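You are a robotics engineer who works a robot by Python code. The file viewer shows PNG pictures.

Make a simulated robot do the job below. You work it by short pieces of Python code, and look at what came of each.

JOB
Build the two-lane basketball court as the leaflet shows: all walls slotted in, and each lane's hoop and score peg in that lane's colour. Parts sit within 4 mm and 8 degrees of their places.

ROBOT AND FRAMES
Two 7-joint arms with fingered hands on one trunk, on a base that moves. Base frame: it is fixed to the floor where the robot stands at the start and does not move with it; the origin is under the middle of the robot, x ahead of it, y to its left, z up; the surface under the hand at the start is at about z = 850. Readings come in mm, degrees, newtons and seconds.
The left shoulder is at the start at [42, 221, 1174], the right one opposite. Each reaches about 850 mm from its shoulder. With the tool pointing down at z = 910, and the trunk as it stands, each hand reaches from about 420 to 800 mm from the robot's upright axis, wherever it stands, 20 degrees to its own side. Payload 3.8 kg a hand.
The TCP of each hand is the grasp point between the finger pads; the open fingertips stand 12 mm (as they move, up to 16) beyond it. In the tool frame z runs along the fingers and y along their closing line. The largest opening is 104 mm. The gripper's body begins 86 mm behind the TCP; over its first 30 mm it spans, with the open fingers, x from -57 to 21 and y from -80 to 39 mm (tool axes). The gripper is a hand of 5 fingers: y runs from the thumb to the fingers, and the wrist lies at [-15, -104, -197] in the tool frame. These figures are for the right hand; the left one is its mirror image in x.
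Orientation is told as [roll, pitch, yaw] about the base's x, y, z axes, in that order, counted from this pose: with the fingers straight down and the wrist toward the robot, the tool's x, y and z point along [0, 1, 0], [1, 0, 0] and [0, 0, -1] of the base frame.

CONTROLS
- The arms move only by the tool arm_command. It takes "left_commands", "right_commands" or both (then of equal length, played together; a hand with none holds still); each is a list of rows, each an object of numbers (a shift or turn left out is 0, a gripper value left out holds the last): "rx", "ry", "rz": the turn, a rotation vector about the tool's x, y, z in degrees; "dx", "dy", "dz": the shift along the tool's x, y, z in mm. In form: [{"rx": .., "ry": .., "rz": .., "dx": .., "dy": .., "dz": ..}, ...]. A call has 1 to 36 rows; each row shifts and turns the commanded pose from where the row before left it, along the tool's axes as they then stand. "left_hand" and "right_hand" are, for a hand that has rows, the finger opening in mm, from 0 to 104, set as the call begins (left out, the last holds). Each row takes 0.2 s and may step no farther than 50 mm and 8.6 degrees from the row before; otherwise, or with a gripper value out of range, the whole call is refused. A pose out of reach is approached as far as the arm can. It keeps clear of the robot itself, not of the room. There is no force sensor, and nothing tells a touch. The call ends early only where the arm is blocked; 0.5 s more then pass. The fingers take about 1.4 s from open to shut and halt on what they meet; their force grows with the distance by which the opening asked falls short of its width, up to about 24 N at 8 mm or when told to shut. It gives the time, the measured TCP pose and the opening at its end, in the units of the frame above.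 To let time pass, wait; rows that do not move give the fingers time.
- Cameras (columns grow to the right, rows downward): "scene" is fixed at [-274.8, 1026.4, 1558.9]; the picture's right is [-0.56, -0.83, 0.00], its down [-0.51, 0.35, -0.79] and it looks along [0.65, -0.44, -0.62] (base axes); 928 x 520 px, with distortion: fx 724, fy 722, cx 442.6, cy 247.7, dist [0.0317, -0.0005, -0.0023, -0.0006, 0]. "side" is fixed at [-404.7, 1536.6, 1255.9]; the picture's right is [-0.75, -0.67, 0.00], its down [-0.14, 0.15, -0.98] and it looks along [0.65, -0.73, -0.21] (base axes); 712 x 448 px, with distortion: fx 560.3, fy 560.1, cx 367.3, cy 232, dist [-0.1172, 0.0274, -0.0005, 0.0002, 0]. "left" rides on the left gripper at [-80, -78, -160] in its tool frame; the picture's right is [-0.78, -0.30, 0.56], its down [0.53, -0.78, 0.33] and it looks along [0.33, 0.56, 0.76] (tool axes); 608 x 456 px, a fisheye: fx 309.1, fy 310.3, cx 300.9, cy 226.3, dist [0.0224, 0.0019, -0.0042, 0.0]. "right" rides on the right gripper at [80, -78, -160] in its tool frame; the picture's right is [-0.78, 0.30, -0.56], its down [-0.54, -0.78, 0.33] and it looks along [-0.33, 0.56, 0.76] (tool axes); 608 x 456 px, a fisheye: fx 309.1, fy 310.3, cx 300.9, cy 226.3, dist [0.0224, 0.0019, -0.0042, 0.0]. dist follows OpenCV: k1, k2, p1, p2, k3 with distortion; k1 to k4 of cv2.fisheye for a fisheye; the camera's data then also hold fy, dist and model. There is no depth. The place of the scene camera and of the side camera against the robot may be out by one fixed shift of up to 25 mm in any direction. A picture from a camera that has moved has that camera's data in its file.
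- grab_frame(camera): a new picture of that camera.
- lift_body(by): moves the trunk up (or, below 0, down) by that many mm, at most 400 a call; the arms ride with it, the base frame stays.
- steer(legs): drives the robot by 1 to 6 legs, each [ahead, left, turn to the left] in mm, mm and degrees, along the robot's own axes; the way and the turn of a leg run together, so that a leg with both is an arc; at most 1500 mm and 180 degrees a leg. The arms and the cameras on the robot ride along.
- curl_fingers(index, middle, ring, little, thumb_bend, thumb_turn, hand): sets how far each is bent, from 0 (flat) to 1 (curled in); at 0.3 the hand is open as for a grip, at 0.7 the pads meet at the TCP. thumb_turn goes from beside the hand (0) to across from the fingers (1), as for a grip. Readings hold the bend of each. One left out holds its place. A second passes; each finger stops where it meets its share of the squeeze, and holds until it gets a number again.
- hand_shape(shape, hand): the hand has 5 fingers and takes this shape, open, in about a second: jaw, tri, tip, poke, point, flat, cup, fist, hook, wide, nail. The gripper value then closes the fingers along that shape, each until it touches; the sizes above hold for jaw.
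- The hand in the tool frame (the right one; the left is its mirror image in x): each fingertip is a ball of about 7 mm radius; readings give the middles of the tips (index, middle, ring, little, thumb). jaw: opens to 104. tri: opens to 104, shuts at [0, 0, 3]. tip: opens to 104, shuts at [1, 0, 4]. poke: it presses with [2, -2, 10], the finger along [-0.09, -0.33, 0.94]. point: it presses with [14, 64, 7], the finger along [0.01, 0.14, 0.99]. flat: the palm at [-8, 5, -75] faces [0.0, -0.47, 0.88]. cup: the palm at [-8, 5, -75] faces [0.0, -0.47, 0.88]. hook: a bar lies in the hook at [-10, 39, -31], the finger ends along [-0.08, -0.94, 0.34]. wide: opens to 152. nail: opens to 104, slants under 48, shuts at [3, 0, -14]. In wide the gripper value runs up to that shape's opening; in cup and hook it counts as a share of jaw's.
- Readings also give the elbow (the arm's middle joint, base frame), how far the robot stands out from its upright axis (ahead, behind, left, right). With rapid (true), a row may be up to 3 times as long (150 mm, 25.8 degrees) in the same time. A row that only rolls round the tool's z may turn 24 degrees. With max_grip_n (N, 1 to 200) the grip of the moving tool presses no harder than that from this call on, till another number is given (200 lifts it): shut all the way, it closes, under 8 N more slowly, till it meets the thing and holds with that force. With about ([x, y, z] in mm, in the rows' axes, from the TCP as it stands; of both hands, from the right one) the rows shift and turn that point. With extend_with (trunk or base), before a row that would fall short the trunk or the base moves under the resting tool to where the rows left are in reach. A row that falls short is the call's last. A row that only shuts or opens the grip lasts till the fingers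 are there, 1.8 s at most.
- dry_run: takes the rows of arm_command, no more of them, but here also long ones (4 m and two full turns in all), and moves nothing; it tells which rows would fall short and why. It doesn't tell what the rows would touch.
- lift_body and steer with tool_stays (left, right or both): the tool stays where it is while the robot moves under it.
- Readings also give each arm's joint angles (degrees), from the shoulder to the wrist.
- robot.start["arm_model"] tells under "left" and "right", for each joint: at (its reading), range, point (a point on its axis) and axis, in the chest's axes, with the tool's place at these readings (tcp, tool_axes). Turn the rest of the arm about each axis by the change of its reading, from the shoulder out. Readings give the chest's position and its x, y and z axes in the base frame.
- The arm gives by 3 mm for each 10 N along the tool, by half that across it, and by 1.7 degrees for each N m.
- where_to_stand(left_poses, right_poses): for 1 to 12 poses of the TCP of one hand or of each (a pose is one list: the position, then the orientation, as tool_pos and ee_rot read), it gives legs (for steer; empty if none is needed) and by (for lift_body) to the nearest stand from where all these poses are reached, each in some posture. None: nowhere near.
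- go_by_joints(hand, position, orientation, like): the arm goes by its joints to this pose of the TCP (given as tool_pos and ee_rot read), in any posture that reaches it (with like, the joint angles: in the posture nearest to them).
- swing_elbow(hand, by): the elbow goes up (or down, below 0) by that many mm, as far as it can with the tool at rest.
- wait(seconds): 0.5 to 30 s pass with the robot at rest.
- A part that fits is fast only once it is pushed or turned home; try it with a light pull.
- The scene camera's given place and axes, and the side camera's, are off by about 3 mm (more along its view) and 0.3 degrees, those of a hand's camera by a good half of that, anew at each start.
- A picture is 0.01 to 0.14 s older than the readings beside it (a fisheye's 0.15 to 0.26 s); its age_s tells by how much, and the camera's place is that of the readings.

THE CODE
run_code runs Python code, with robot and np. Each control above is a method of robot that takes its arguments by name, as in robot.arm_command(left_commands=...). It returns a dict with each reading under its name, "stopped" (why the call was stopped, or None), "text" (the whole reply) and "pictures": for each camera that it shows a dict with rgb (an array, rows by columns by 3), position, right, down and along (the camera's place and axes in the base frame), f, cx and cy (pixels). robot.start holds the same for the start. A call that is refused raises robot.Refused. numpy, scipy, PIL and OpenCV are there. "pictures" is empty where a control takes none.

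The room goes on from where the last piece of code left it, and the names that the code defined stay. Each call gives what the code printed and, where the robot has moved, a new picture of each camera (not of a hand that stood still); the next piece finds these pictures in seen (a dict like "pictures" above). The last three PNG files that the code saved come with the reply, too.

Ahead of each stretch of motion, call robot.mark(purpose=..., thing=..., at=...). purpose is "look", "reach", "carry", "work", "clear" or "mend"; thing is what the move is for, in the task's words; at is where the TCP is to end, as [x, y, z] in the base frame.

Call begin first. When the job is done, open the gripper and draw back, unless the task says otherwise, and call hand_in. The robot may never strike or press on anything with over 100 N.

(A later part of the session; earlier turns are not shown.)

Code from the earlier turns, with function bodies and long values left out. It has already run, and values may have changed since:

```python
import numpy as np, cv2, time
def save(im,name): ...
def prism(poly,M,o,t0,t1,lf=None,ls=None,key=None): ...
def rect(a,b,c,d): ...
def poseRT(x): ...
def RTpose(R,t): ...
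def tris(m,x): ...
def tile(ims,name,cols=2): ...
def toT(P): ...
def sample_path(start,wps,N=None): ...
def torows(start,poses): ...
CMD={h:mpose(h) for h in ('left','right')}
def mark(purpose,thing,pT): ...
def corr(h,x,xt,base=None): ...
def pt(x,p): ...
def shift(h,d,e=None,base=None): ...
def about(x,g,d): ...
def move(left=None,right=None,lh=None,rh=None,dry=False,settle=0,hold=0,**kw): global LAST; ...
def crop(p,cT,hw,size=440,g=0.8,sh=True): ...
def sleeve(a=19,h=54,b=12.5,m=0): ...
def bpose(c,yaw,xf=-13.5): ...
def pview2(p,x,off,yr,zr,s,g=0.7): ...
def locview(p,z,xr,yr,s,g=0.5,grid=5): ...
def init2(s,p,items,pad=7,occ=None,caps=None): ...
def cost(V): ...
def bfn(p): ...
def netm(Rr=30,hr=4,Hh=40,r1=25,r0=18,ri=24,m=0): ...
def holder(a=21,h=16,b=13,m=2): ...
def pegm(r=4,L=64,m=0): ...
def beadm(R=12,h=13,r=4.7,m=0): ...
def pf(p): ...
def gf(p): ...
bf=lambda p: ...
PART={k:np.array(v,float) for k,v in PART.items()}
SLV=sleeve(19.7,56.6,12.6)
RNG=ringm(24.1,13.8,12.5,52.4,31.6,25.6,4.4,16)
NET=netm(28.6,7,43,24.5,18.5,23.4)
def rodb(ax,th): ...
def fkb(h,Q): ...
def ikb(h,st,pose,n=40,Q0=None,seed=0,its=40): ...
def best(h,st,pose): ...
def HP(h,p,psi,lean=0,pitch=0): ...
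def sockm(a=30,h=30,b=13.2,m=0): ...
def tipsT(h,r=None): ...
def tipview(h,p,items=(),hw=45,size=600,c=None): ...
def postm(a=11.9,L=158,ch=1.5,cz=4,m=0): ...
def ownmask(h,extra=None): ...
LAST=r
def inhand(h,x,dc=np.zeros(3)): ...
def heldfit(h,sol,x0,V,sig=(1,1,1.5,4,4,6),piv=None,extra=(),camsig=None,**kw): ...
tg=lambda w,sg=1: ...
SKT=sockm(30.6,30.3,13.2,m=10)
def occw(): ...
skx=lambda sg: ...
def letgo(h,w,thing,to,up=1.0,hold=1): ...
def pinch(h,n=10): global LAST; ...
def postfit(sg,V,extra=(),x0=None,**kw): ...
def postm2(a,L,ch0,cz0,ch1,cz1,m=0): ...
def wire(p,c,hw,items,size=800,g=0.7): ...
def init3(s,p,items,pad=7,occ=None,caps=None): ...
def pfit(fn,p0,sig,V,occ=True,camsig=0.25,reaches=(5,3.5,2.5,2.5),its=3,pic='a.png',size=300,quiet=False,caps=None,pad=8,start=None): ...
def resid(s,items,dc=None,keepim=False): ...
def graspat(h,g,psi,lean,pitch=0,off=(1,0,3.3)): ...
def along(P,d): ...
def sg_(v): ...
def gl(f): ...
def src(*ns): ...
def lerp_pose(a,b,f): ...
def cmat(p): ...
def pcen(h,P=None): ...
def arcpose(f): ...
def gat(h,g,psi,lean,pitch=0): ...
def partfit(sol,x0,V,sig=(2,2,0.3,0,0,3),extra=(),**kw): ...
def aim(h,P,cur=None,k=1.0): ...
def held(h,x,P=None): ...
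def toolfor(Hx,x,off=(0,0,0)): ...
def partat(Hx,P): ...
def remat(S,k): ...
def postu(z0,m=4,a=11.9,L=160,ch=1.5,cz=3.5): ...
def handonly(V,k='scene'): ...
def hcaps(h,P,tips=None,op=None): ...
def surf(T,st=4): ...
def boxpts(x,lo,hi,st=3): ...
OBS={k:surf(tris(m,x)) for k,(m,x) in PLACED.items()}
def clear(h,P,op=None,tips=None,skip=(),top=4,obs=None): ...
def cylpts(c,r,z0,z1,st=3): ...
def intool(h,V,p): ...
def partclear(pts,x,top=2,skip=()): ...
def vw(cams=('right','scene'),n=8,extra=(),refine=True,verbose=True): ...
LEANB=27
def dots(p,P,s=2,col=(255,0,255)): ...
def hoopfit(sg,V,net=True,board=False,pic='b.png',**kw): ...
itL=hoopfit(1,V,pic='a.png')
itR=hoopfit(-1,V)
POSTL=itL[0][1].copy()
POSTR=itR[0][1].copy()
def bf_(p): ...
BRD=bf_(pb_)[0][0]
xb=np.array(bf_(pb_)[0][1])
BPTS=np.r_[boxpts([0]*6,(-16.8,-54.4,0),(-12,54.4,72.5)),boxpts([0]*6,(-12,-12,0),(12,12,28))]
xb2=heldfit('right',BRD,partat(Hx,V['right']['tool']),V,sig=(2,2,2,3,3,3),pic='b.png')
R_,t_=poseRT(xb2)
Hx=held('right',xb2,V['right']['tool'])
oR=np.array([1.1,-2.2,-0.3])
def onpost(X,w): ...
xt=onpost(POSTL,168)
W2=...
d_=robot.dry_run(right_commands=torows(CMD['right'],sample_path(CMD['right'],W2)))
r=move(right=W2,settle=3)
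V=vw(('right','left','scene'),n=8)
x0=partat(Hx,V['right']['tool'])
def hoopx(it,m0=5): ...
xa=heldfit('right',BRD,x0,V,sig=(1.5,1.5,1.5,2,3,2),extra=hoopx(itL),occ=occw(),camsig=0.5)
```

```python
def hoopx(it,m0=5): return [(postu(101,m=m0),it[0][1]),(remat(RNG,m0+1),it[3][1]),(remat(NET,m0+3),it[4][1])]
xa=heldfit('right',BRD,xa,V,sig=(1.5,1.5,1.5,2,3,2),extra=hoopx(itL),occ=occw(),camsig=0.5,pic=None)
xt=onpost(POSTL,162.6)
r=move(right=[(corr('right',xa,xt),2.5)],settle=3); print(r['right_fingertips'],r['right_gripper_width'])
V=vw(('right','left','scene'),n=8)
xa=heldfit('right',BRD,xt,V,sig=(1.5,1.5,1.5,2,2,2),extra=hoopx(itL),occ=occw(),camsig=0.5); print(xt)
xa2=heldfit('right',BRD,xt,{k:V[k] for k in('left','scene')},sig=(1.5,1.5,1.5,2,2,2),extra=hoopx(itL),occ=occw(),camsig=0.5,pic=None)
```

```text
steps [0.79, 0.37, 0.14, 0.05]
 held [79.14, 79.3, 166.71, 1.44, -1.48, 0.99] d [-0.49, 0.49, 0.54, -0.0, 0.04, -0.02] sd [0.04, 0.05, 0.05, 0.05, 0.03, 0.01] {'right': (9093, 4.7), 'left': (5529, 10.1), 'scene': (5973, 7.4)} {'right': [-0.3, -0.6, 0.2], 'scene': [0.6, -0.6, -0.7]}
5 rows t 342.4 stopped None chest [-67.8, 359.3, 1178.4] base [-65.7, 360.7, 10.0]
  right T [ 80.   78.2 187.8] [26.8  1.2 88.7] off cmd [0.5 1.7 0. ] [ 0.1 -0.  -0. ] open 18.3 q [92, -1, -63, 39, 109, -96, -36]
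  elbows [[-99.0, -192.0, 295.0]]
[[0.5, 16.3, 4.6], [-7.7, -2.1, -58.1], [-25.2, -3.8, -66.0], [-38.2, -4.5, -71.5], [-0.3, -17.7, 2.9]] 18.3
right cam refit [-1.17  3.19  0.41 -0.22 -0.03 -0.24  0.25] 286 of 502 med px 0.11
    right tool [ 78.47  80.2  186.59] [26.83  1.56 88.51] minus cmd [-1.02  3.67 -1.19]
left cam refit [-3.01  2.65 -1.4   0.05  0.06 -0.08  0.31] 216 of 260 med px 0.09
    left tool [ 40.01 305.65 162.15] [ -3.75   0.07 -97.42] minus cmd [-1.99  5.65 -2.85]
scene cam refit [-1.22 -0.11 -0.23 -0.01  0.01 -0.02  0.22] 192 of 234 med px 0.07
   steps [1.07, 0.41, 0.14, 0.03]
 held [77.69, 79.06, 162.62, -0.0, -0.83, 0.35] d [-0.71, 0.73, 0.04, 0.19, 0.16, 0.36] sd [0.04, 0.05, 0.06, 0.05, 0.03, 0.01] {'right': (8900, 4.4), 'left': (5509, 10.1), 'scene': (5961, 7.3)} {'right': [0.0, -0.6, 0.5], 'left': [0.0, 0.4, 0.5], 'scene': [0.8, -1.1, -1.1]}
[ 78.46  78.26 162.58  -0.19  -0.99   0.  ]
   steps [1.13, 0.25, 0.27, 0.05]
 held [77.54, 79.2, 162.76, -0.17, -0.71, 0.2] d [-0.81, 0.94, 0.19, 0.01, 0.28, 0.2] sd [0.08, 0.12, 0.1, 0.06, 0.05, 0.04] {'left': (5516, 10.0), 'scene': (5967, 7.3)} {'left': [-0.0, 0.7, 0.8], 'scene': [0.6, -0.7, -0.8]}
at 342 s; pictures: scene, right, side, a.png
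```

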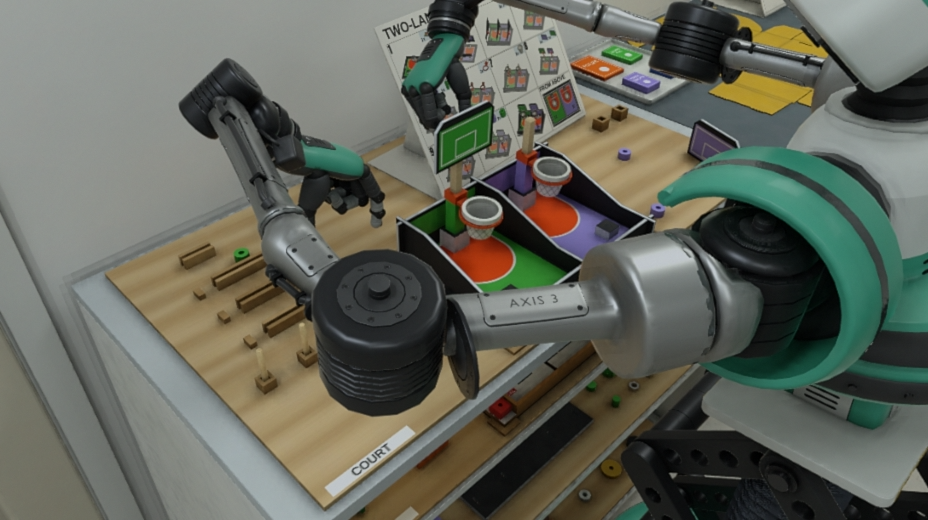

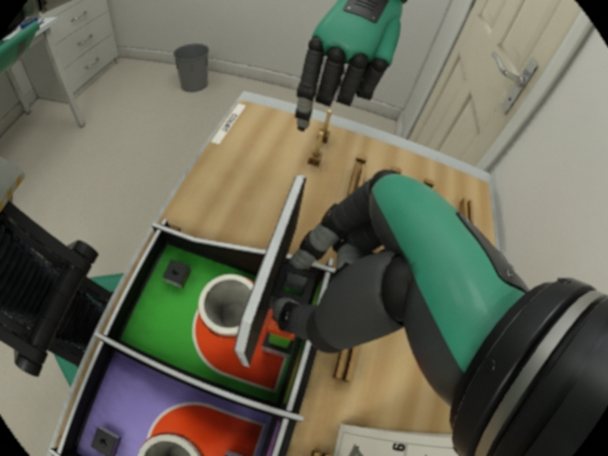

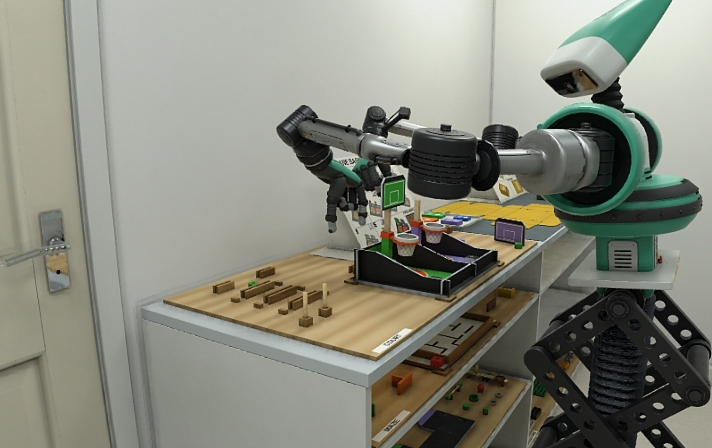

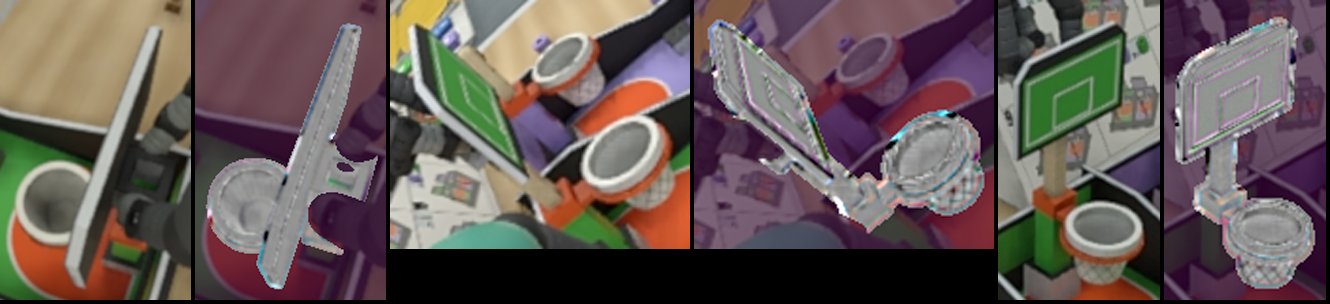

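```python
r=move(right=[(shift('right',[0.8,-0.8,-1.2]),1.5),(shift('right',[0.9,-0.8,-8.5]),2.5)],settle=2); print(r['right_fingertips'],r['right_gripper_width'])
V=vw(('right','left','scene'),n=8)
xa=heldfit('right',BRD,onpost(POSTL,154.2),V,sig=(1.5,1.5,3,2,2,2),extra=hoopx(itL),occ=occw(),camsig=0.5)
R_,t_=poseRT(xa); print('pinch centre in board',R_.T@(pcen('right',V['right']['tool'])-t_))
```

```text
8 rows t 344.1 stopped None chest [-66.6, 359.1, 1180.5] base [-65.7, 360.7, 10.0]
  right T [ 80.1  77.3 177.8] [26.8  1.2 88.6] off cmd [-0.3  1.6 -1.5] [ 0.1 -0.  -0.1] open 17.8 q [92, 0, -65, 40, 111, -94, -37]
  elbows [[-94.0, -193.0, 297.0]]
[[0.5, 16.3, 4.6], [-7.7, -2.1, -58.1], [-25.2, -3.8, -66.0], [-38.2, -4.5, -71.5], [-0.3, -17.7, 2.9]] 17.8
right cam refit [-1.16  0.99 -0.29 -0.16 -0.13  0.11  0.23] 284 of 511 med px 0.09
    right tool [ 79.6   78.62 178.55] [26.67  1.43 88.7 ] minus cmd [-0.79  2.89 -0.73]
left cam refit [-2.91  2.62 -1.45  0.05  0.05 -0.08  0.31] 214 of 260 med px 0.09
    left tool [ 40.12 305.61 162.11] [ -3.74   0.08 -97.42] minus cmd [-1.88  5.61 -2.89]
scene cam refit [-1.23 -0.11 -0.25 -0.01  0.   -0.02  0.22] 191 of 234 med px 0.07
   steps [1.42, 0.13, 0.05, 0.03]
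 held [78.49, 77.24, 154.25, -0.78, -0.77, -0.69] d [-0.05, -0.78, 0.08, -0.59, 0.22, -0.71] sd [0.04, 0.05, 0.05, 0.05, 0.03, 0.01] {'right': (9202, 4.4), 'left': (5431, 9.9), 'scene': (5859, 7.4)} {'right': [0.0, -0.6, 0.1], 'left': [0.1, -0.4, -0.2], 'scene': [0.8, -0.7, -1.0]}
pinch centre in board [-0.4   0.34 21.03]
at 344 s; pictures: scene, right, side, a.png
```

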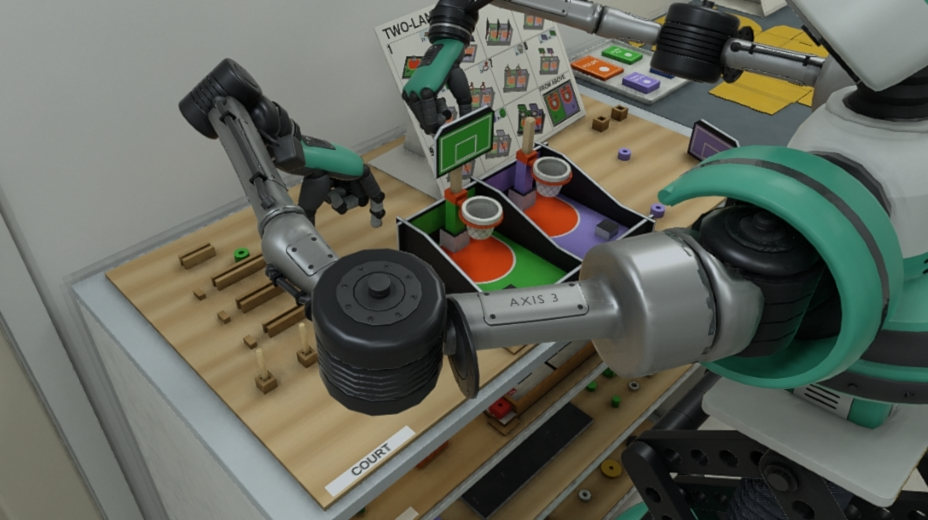

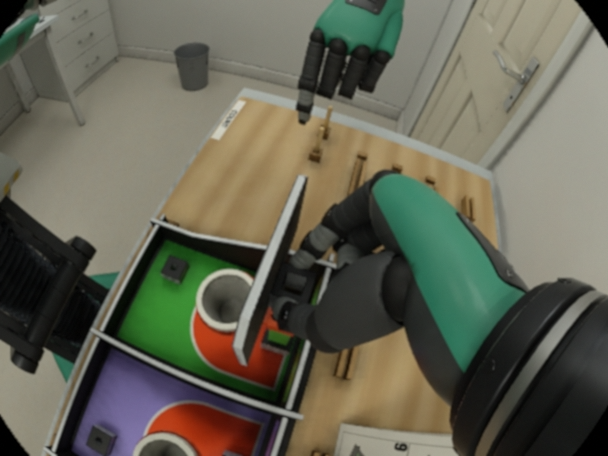

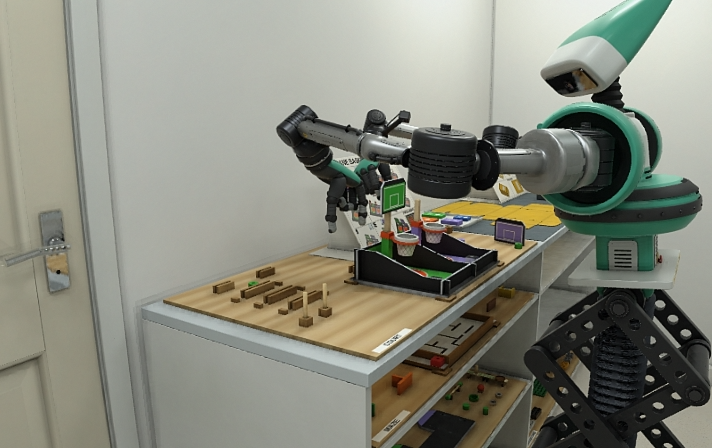

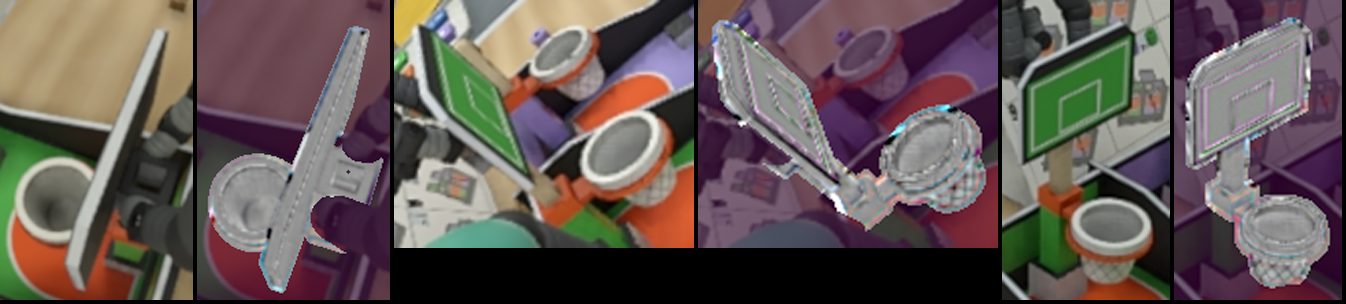

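```python
xa_=xa*[1,1,1,.5,1,.5]; x3=np.array([80.6,77.9,99.8,0,0,0]); mark('work','green backboard',toT(corr('right',xa_,x3))[0])
r=move(right=[(corr('right',xa_,[79.2,77.8,138,0,-0.7,0]),6,4),(corr('right',xa_,[80.4,77.9,108,0,-0.2,0]),10,3),(corr('right',xa_,x3),4)],settle=2); print(r['right_fingertips'],r['right_gripper_width'])
V=vw(('right','left','scene'),n=8)
def hoopfit2(sg,V,pic='b.png',start=None,**kw):
    """whole hoop: post tilt, ring droop and height, net offset, board height and tilt"""
    g=np.array([80.9,sg*78.1,15.])
    def fn_(p):
        d=np.r_[p[0],p[1],0,p[2],p[3],0]; A=lambda x:about(x,g,d)
        xr_=about([80.9,sg*78.1,86.4+p[4],0,0,p[6]],np.array([80.9,sg*78.1,93.]),np.array([0,0,0,0,p[5],0.])); R_,_=poseRT(xr_)
        xb_=about([80.9,sg*78.1,100.2+p[10],0,0,p[13]],np.array([80.9,sg*78.1,114.]),np.array([0,0,0,p[11],p[12],0.]))
        return [(postu(128,m=5),A([80.9,sg*78.1,0,0,0,0])),(remat(SLV,6),A([80.9,sg*78.1,29.9,0,0,0])),(remat(SKT,8),skx(sg)+np.array([-.5,0,0,0,0,0])),(remat(RNG,10),A(xr_)),(remat(NET,12),A(RTpose(R_,pt(xr_,[-52.4+p[7],p[8],4.4-36+p[9]])))),(BRD,A(xb_))]
    p=pfit(fn_,[0,0,0,-.5,0.1,-1.5,0,0,0,1.3,0,0,0,0],[.3,.3,1.5,1.5,1,2,2,1,1,.5,2,1,1,2],V,occ=occw(),camsig=0.3,quiet=True,pic=pic,start=start,**kw)
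    it=fn_(p); print(' post roll,pitch',np.round(p[2:4],2),'top',np.round(pt(it[0][1],[0,0,160]),1),'\n ring',np.round(it[3][1],1),'centre',np.round(pt(it[3][1],[-52.4,0,4.4]),1),'\n net',np.round(it[4][1],1),'\n board',np.round(it[5][1],1),{k:np.round(v,1).tolist() for k,v in pfit.DC.items() if np.abs(v).max()>0.35})
    return it
itL=hoopfit2(1,V)
```

```text
11 rows t 346.4 stopped None chest [-66.7, 359.1, 1180.5] base [-65.7, 360.7, 10.0]
  right T [ 82.3  77.3 124.8] [27.4  1.  89.1] off cmd [-0.6  1.1  0. ] [-0.   0.2  0. ] open 17.9 q [87, -1, -66, 37, 109, -92, -42]
  elbows [[-101.0, -191.0, 271.0]]
[[0.5, 16.3, 4.6], [-7.7, -2.1, -58.1], [-25.2, -3.8, -66.0], [-38.2, -4.5, -71.5], [-0.3, -17.7, 2.9]] 17.9
right cam refit [-1.19  1.27  0.55 -0.1   0.02 -0.01  0.2 ] 260 of 512 med px 0.08
    right tool [ 82.19  79.28 124.67] [27.29  1.07 89.22] minus cmd [-0.67  3.05 -0.13]
left cam refit [-3.31  2.76 -0.71  0.09  0.02 -0.07  0.29] 217 of 260 med px 0.08
    left tool [ 39.77 305.85 162.84] [ -3.7    0.12 -97.41] minus cmd [-2.23  5.85 -2.16]
scene cam refit [-1.28 -0.06 -0.19 -0.01  0.   -0.02  0.22] 193 of 234 med px 0.07
   steps [2.69, 0.81, 0.39, 0.34, 0.12]
 post roll,pitch [-0.46  0.1 ] top [ 80.7  79.4 160. ] 
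 ring [80.7 78.8 87.  -0.4 -0.8 -1.2] centre [28.3 80.  90.6] 
 net [28.  79.1 55.5 -0.4 -0.8 -1.2] 
 board [ 80.7  79.  101.   -0.2  -0.1  -0.3] {'right': [-0.0, 0.3, 0.6], 'left': [0.4, 0.1, -0.1], 'scene': [0.5, 0.1, -0.4]}
at 346 s; pictures: scene, right, side, b.png
```

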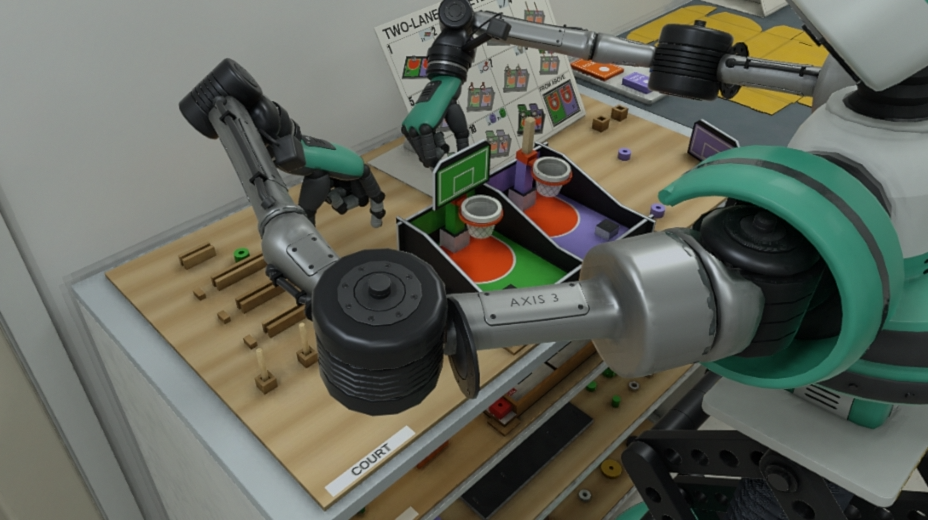

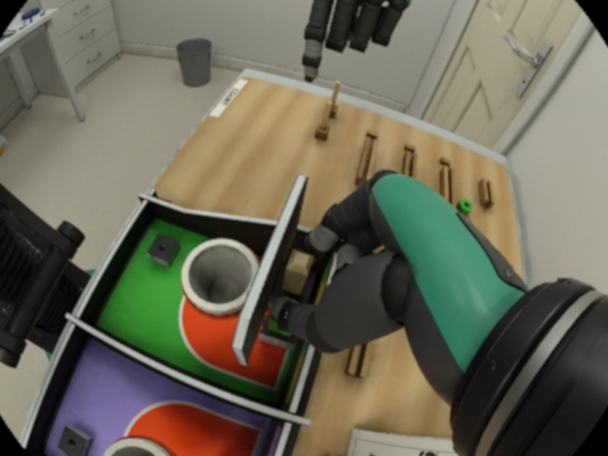

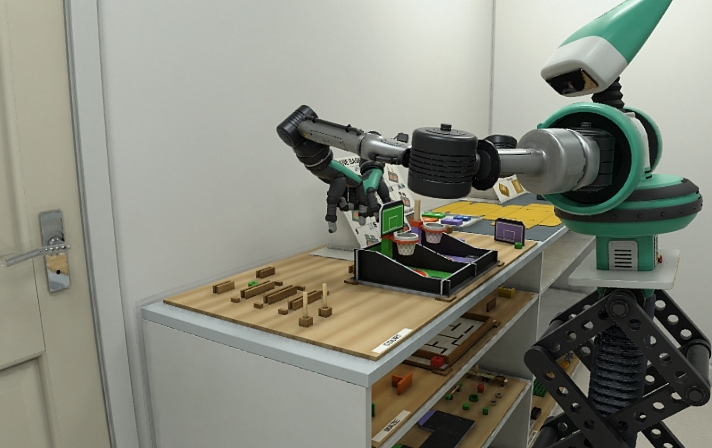

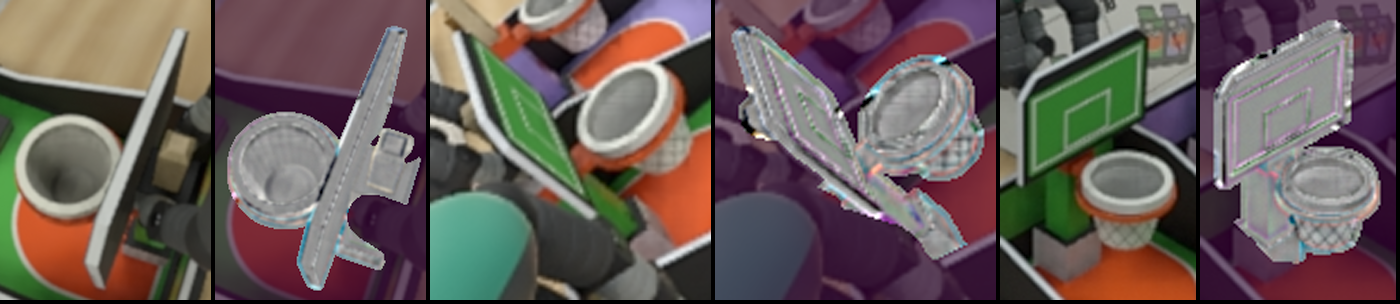

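```python
OBS['brdL']=pt([80.2,78.6,100.8,0,-1,0],BPTS); OBS['PB']=pt(PART['PB'],BPTS)
xb=np.array(PART['PB'],float)+[-0.2,-0.8,0,0,0,0]; GPB=np.array([0,0,22.]); G=gat('right',pt(xb,GPB)+[1.1,-1.4,0],xb[5]+90,LEANB)
Wp=[(HP('right',(86,76,205),89,25),22,15),(HP('right',(55,-130,215),55,25),42,70),(HP('right',(-60,-430,140),-5,27),42,50),(along(G,[0,0,-60]),28)]
print([clear('right',P_,op=42,top=1)[0] for P_ in sample_path(CMD['right'],Wp)])
d_=robot.dry_run(right_commands=torows(CMD['right'],sample_path(CMD['right'],Wp+[(G,20)]))); print(d_['text'][:300])
```

```text
[(3.9, 'brdL', 'th2'), (5.1, 'brdL', 'th2'), (6.8, 'brdL', 'th2'), (21.3, 'brdL', 'th2'), (24.1, 'brdL', 'idx2'), (25.1, 'brdL', 'idx2'), (41.4, 'postR', 'th2'), (39.7, 'postR', 'idx2'), (41.0, 'postR', 'idx2'), (62.7, 'postR', 'idx2'), (93.7, 'postR', 'idx2'), (122.7, 'sw3', 'idx2'), (138.8, 'sw3', 'idx2'), (142.4, 'PB', 'th2'), (113.5, 'PB', 'th2'), (88.7, 'PB', 'th2'), (69.7, 'PB', 'th2'), (50.5, 'PB', 'idx2'), (32.3, 'PB', 'idx2'), (27.1, 'PB', 'idx2'), (31.2, 'PB', 'idx2')]
every row is in reach
right fingertips at the last pose, as now bent (base frame): [[377.0, -8.0, 882.0], [354.0, -41.0, 933.0], [350.0, -60.0, 932.0], [347.0, -73.0, 931.0], [343.0, -5.0, 882.0]]
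at 346 s; pictures: scene, side
```

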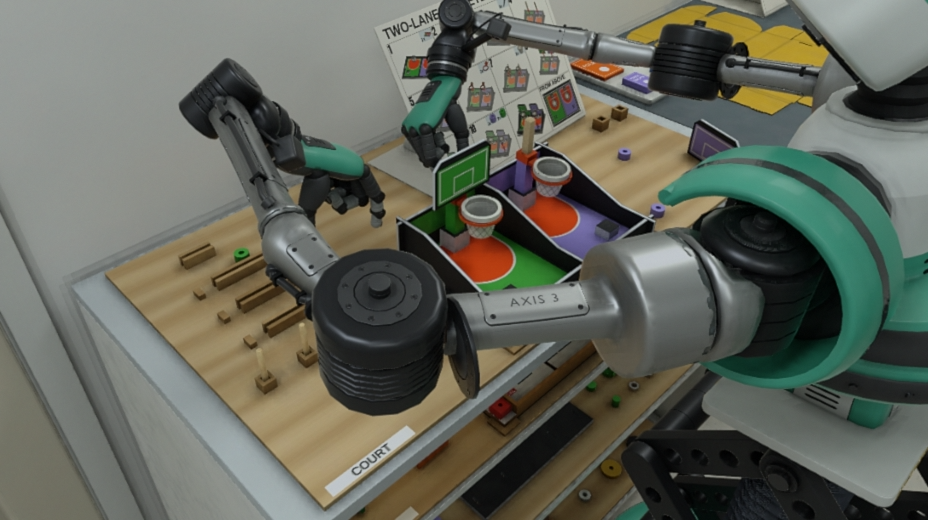

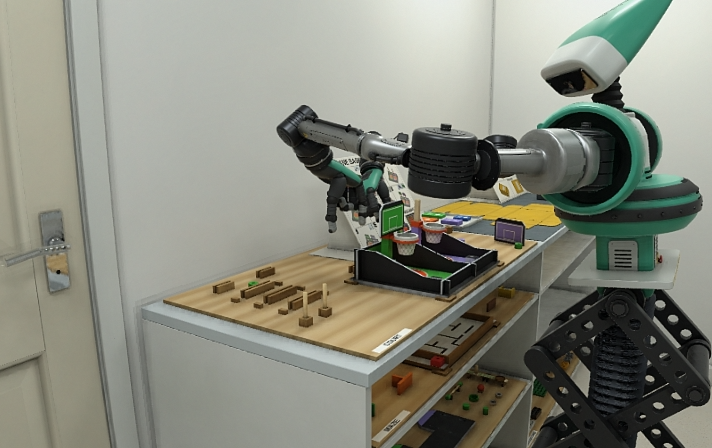

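```python
letgo('right',42,'green backboard',(86,76,205),up=-0.3,hold=1)
mark('reach','purple backboard',toT(G)[0])
r=move(right=Wp,settle=2); print(r['right_fingertips'])
V=vw(('right','left','scene'),n=8)
itL=hoopfit2(1,{k:V[k] for k in('left','scene')})
xb=partfit(BRD,xb,{'right':V['right']},sig=(2,2,0.6,0,0,2))
```

```text
2 rows t 348.3 stopped None chest [-66.6, 359.1, 1180.5] base [-65.7, 360.7, 10.0]
  right T [ 82.   77.7 123.3] [27.4  1.  89.1] off cmd [-0.8  1.5 -1.2] [-0.   0.2  0. ] open 39.9 q [87, -1, -66, 37, 109, -92, -42]
  elbows [[-102.0, -190.0, 272.0]]
  tips [[0.0, 28.6, 3.0], [-10.2, -3.6, -47.2], [-25.6, -7.5, -55.7], [-36.2, -7.5, -62.5], [0.1, -29.0, 2.5]]
23 rows t 353.0 stopped None chest [-66.9, 358.9, 1180.6] base [-65.7, 360.7, 10.0]
  right T [ -79.7 -462.3   69.2] [ 27.    0.1 -17.4] off cmd [-2.2  1.2  0.9] [-0.   0.1  0.1] open 39.9 q [64, 123, -83, 120, 127, -24, -1]
  elbows [[-501.0, -482.0, 380.0]]
[[0.0, 28.6, 3.0], [-10.2, -3.6, -47.2], [-25.5, -7.2, -54.7], [-36.2, -7.5, -62.5], [0.1, -29.0, 2.5]]
right    right tool [ -79.91 -461.78   68.56] [ 27.06   0.11 -17.44] minus cmd [-2.46  1.69  0.21]
left cam refit [-3.12  2.78 -1.08  0.07  0.03 -0.06  0.3 ] 213 of 260 med px 0.09
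    left tool [ 39.74 305.65 162.97] [ -3.7    0.11 -97.4 ] minus cmd [-2.26  5.65 -2.03]
scene cam refit [-1.25 -0.08 -0.21 -0.01  0.01 -0.02  0.22] 191 of 234 med px 0.07
   steps [2.44, 2.17, 0.71, 0.5, 0.09]
 post roll,pitch [-0.16 -0.66] top [ 79.   78.2 160. ] 
 ring [80.2 78.  87.  -0.1 -4.  -0.7] centre [27.6 78.7 87.8] 
 net [29.5 78.3 52.9 -0.1 -4.  -0.7] 
 board [ 80.1  78.  101.9  -0.3  -2.4  -0.3] {}
   steps [1.25, 0.16, 0.08, 0.01]
 part [-70.84, -434.95, -10.03, 0.0, 0.0, -107.47] sd [0.09, 0.03, 0.21, 0.0, 0.0, 0.02] {'right': (5501, 3.2)} {}
at 353 s; pictures: scene, right, side, b.png, a.png
```

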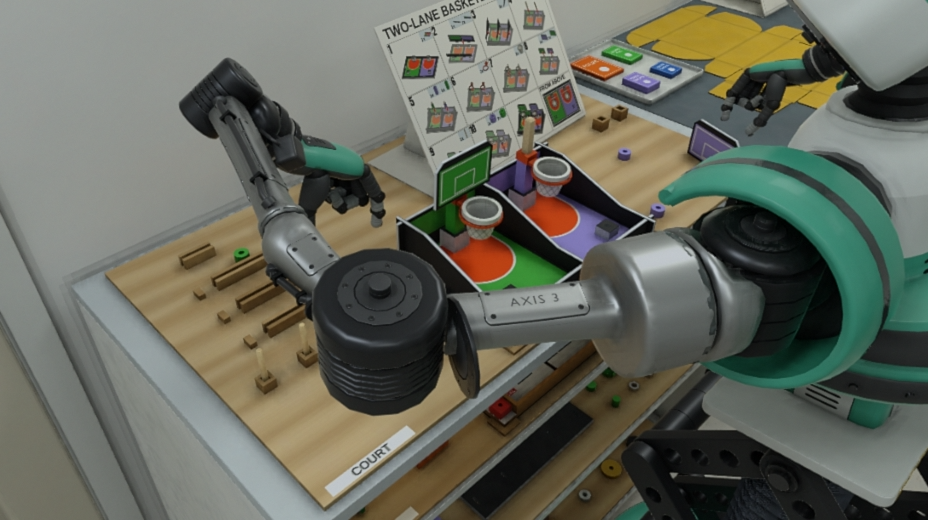

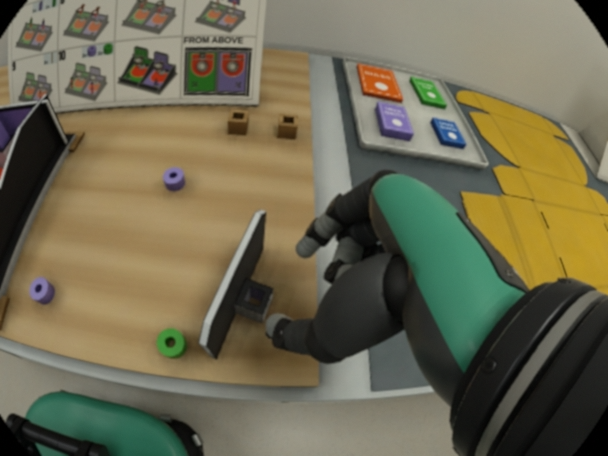

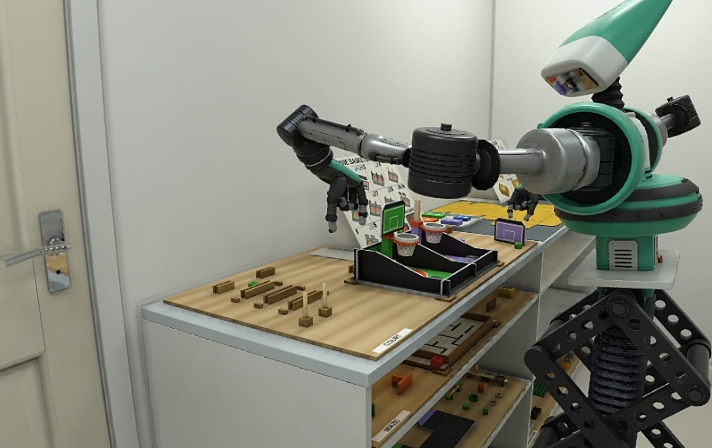

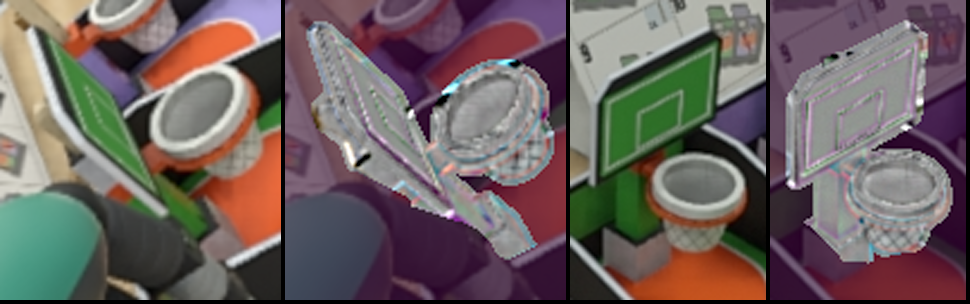

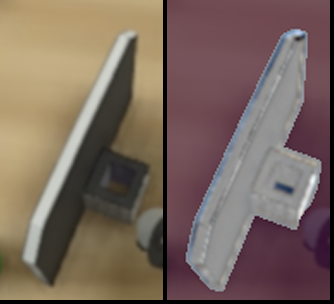

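```python
G=gat('right',pt(xb,GPB),xb[5]+90,LEANB)
r=move(right=[(aim('right',G,V['right']['tool']),15)],settle=2); print(r['right_fingertips'])
V=vw(('right',),n=6,refine=False)
xb=partfit(BRD,xb,V,sig=(2,2,1.0,0,0,2),pic='b.png')
R_,t_=poseRT(xb); print('pinch centre in board',R_.T@(pcen('right',V['right']['tool'])-t_))
save(crop(V['right'],pt(xb,GPB),60,size=600,g=0.6),'a.png')
Hx=held('right',xb,V['right']['tool']); OBS.pop('PB',None); xt=onpost(POSTR,168)
W2=[(shift('right',[0,0,6]),3,0),(shift('right',[0,0,45]),12,20),(toolfor(Hx,[-15,-310,150,0,0,-58]),26,60),(toolfor(Hx,[70,-105,185,0,-0.5,-3],oR),26,18),(toolfor(Hx,xt,oR),9)]
print([(clear('right',P_,op=20,top=1)[0],partclear(BPTS,partat(Hx,P_),top=1)[0]) for P_ in sample_path(CMD['right'],W2)])
d_=robot.dry_run(right_commands=torows(CMD['right'],sample_path(CMD['right'],W2))); print(d_['text'][:200])
```

```text
7 rows t 354.7 stopped None chest [-66.8, 358.9, 1180.6] base [-65.7, 360.7, 10.0]
  right T [ -71.  -438.2   14. ] [ 26.9  -0.3 -17.4] off cmd [-2.1  0.2 -0.6] [-0.  -0.2  0.1] open 39.9 q [57, 117, -86, 120, 121, -12, 3]
  elbows [[-472.0, -497.0, 374.0]]
[[0.0, 28.6, 3.0], [-10.2, -3.6, -47.2], [-25.5, -7.2, -54.7], [-36.2, -7.5, -62.5], [0.1, -29.0, 2.5]]
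    right tool [ -69.37 -437.05   15.91] [ 26.95  -0.36 -17.43] minus cmd [-0.45  1.31  1.25]
   steps [1.1, 0.91, 0.03, 0.04]
 part [-69.54, -434.56, -10.55, 0.0, 0.0, -107.51] sd [0.08, 0.02, 0.18, 0.0, 0.0, 0.02] {'right': (6666, 3.2)} {}
pinch centre in board [ 1.04  0.73 24.03]
[((47.7, 'gb1', 'th2'), (24.0, 'gb1')), ((48.2, 'gb1', 'th2'), (24.1, 'gb1')), ((50.3, 'gb1', 'th2'), (24.0, 'gb1')), ((55.1, 'gb1', 'th2'), (25.4, 'gb1')), ((62.0, 'gb1', 'th2'), (31.7, 'gb1')), ((70.0, 'gb1', 'th2'), (42.3, 'gb1')), ((79.1, 'gb1', 'th2'), (55.4, 'gb1')), ((92.3, 'gb1', 'th2'), (71.3, 'gb1')), ((108.4, 'gb1', 'th2'), (87.4, 'gb1')), ((126.4, 'gb1', 'th2'), (104.2, 'gb1')), ((142.9, 'pb2', 'idx2'), (121.7, 'gb1')), ((154.6, 'pb2', 'idx2'), (138.4, 'gb1')), ((162.3, 'sw3', 'idx2'), (127.6, 'sw3')), ((148.9, 'sw3', 'idx2'), (114.7, 'sw3')), ((135.6, 'sw3', 'idx2'), (104.4, 'sw3')), ((124.7, 'sw3', 'idx2'), (96.9, 'netR')), ((105.3, 'postR', 'idx2'), (73.3, 'postR')), ((82.6, 'postR', 'idx2'), (50.9, 'postR')), ((62.1, 'postR', 'idx2'), (31.9, 'postR')), ((45.9, 'postR', 'idx2'), (25.1, 'postR')), ((37.5, 'postR', 'idx2'), (26.1, 'postR')), ((32.6, 'postR', 'idx2'), (19.7, 'postR')), ((27.8, 'postR', 'idx2'), (14.6, 'postR')), ((23.8, 'postR', 'idx2'), (9.8, 'postR')), ((22.5, 'postR', 'idx2'), (7.8, 'postR'))]
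every row is in reach
right fingertips at the last pose, as now bent (base frame): [[442.0, 396.0, 1060.0], [477.0, 370.0, 1101.0], [495.0, 370.0, 1102.0], [508.0, 371.0, 1103.0], [452.0, 340.0, 1060.
at 355 s; pictures: scene, right, side, b.png, a.png
```

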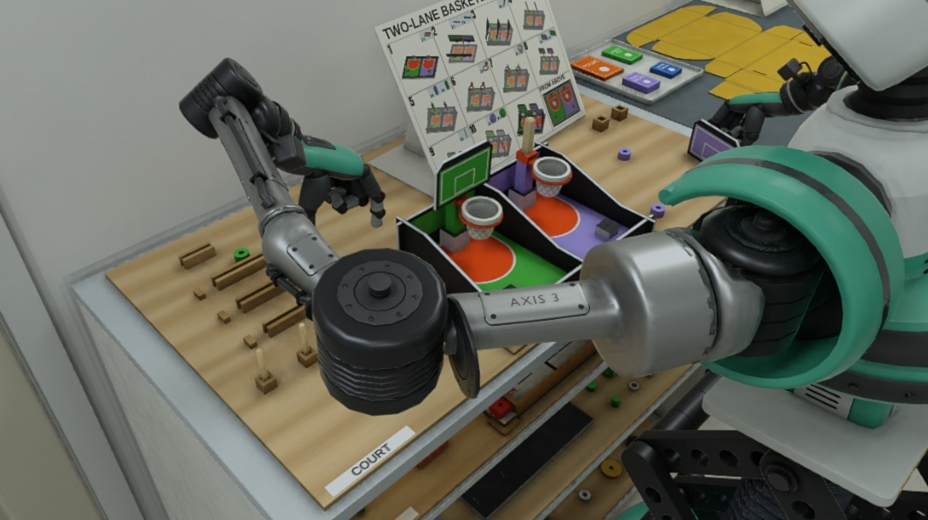

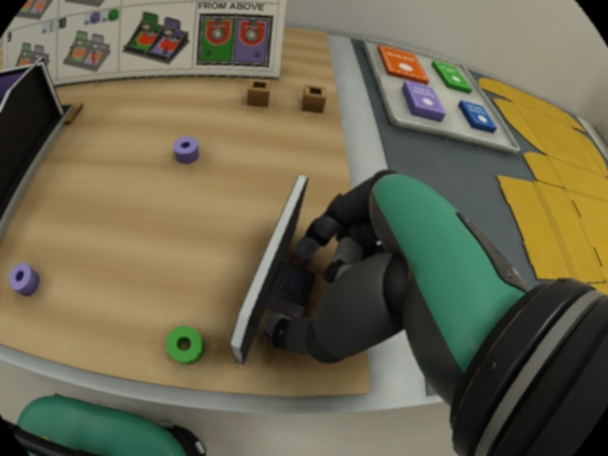

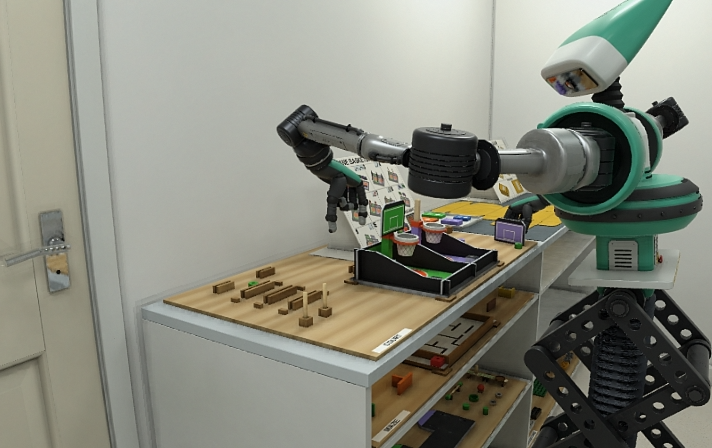

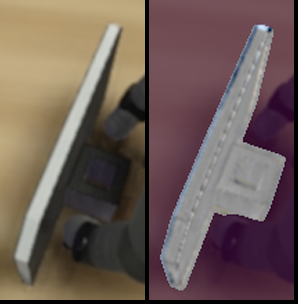

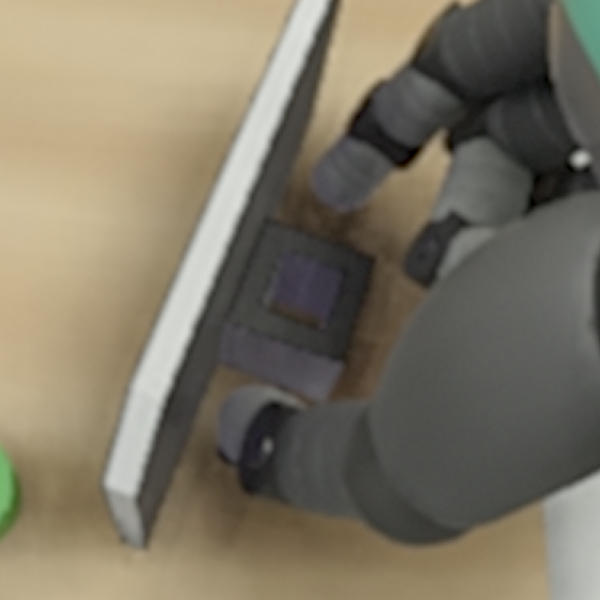

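```python
T0=along(V['right']['tool'],[0,0,2]); Hx=held('right',xb,T0)
r=move(right=[(along(CMD['right'],[0,0,2]),3)])
r=pinch('right',7.8); assert 16<r['right_gripper_width']<24
mark('carry','purple backboard',toT(toolfor(Hx,[80,-78.1,100,0,0,0]))[0])
W2=[(shift('right',[0,0,6]),3,0),(shift('right',[0,0,45]),12,20),(toolfor(Hx,[-15,-310,150,0,0,-58]),26,60),(toolfor(Hx,[70,-105,185,0,-0.5,-3],oR),26,18),(toolfor(Hx,xt,oR),9)]
r=move(right=W2,settle=3); print(r['right_fingertips'],r['right_gripper_width'])
V=vw(('right','left','scene'),n=8)
x0=partat(Hx,V['right']['tool']); print(x0)
OCL=np.concatenate([occw()]+[tris(prism(rect(-54.4,54.4,0,72.5),np.array([[0,0,1],[1,0,0],[0,1,0.]]),np.zeros(3),-16.8,-12),itL[5][1])]) if False else occw()
xa=heldfit('right',BRD,x0,V,sig=(1.5,1.5,1.5,2,3,2),extra=hoopx(itR),occ=occw(),camsig=0.5); print(xt)
tile([wire(V[k],(72,-78,185),85,[(BRD[2:3],xa),(postu(101),POSTR)],size=560) for k in ('right','left','scene')],'b.png',3)
```

```text
1 rows t 355.2 stopped None chest [-66.8, 358.9, 1180.6] base [-65.7, 360.7, 10.0]
  right T [ -69.7 -437.6   13.7] [ 26.9  -0.2 -17.4] off cmd [-1.1 -0.1  0.9] [-0.  -0.1  0.1] open 39.9 q [57, 116, -86, 120, 121, -12, 3]
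  elbows [[-471.0, -496.0, 375.0]]
 pinch t 356.7 open 18.3 [[1.7, 16.1, 3.6], [-8.4, -3.6, -50.9], [-25.6, -7.0, -59.2], [-36.1, -7.8, -65.4], [0.3, -18.0, 2.9]] None
28 rows t 362.5 stopped None chest [-67.1, 359.2, 1181.0] base [-65.7, 360.6, 10.0]
  right T [ 78.4 -79.3 191.7] [25.7 -0.4 89.6] off cmd [-2.2  1.3 -0.6] [-0.3  0.2 -0.5] open 17.8 q [88, 24, -63, 58, 116, -102, -40]
  elbows [[-114.0, -314.0, 280.0]]
[[-0.1, 14.7, 3.8], [-7.4, -2.8, -59.0], [-25.2, -4.1, -65.0], [-37.1, -5.4, -71.0], [1.8, -19.1, 2.5]] 17.8
right cam refit [-2.4  -0.48  0.75 -0.1  -0.29  0.09  0.31] 255 of 381 med px 0.11
    right tool [ 78.51 -78.44 192.98] [25.51 -0.21 89.78] minus cmd [-2.05  2.16  0.6 ]
left cam refit [-3.32  2.57 -1.08  0.07  0.03 -0.06  0.31] 212 of 260 med px 0.08
    left tool [ 39.78 305.6  162.77] [ -3.72   0.1  -97.4 ] minus cmd [-2.22  5.6  -2.23]
scene cam refit [-1.29 -0.03 -0.18 -0.01  0.01 -0.02  0.22] 192 of 234 med px 0.07
[ 77.7  -79.42 168.28  -0.15  -1.44  -0.3 ]
   steps [3.09, 0.71, 0.84, 0.96, 0.05]
 held [77.3, -79.85, 170.62, 0.34, -1.52, -1.24] d [-0.43, -0.58, 2.34, 0.49, -0.08, -0.93] sd [0.04, 0.06, 0.06, 0.06, 0.03, 0.01] {'right': (9352, 4.7), 'left': (3241, 12.5), 'scene': (5157, 7.3)} {'right': [0.3, 0.0, -1.0], 'scene': [0.3, -0.4, -0.4]}
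[ 78.44 -79.21 167.98   0.26  -0.94  -0.  ]
at 363 s; pictures: scene, right, side, a.png, b.png
```

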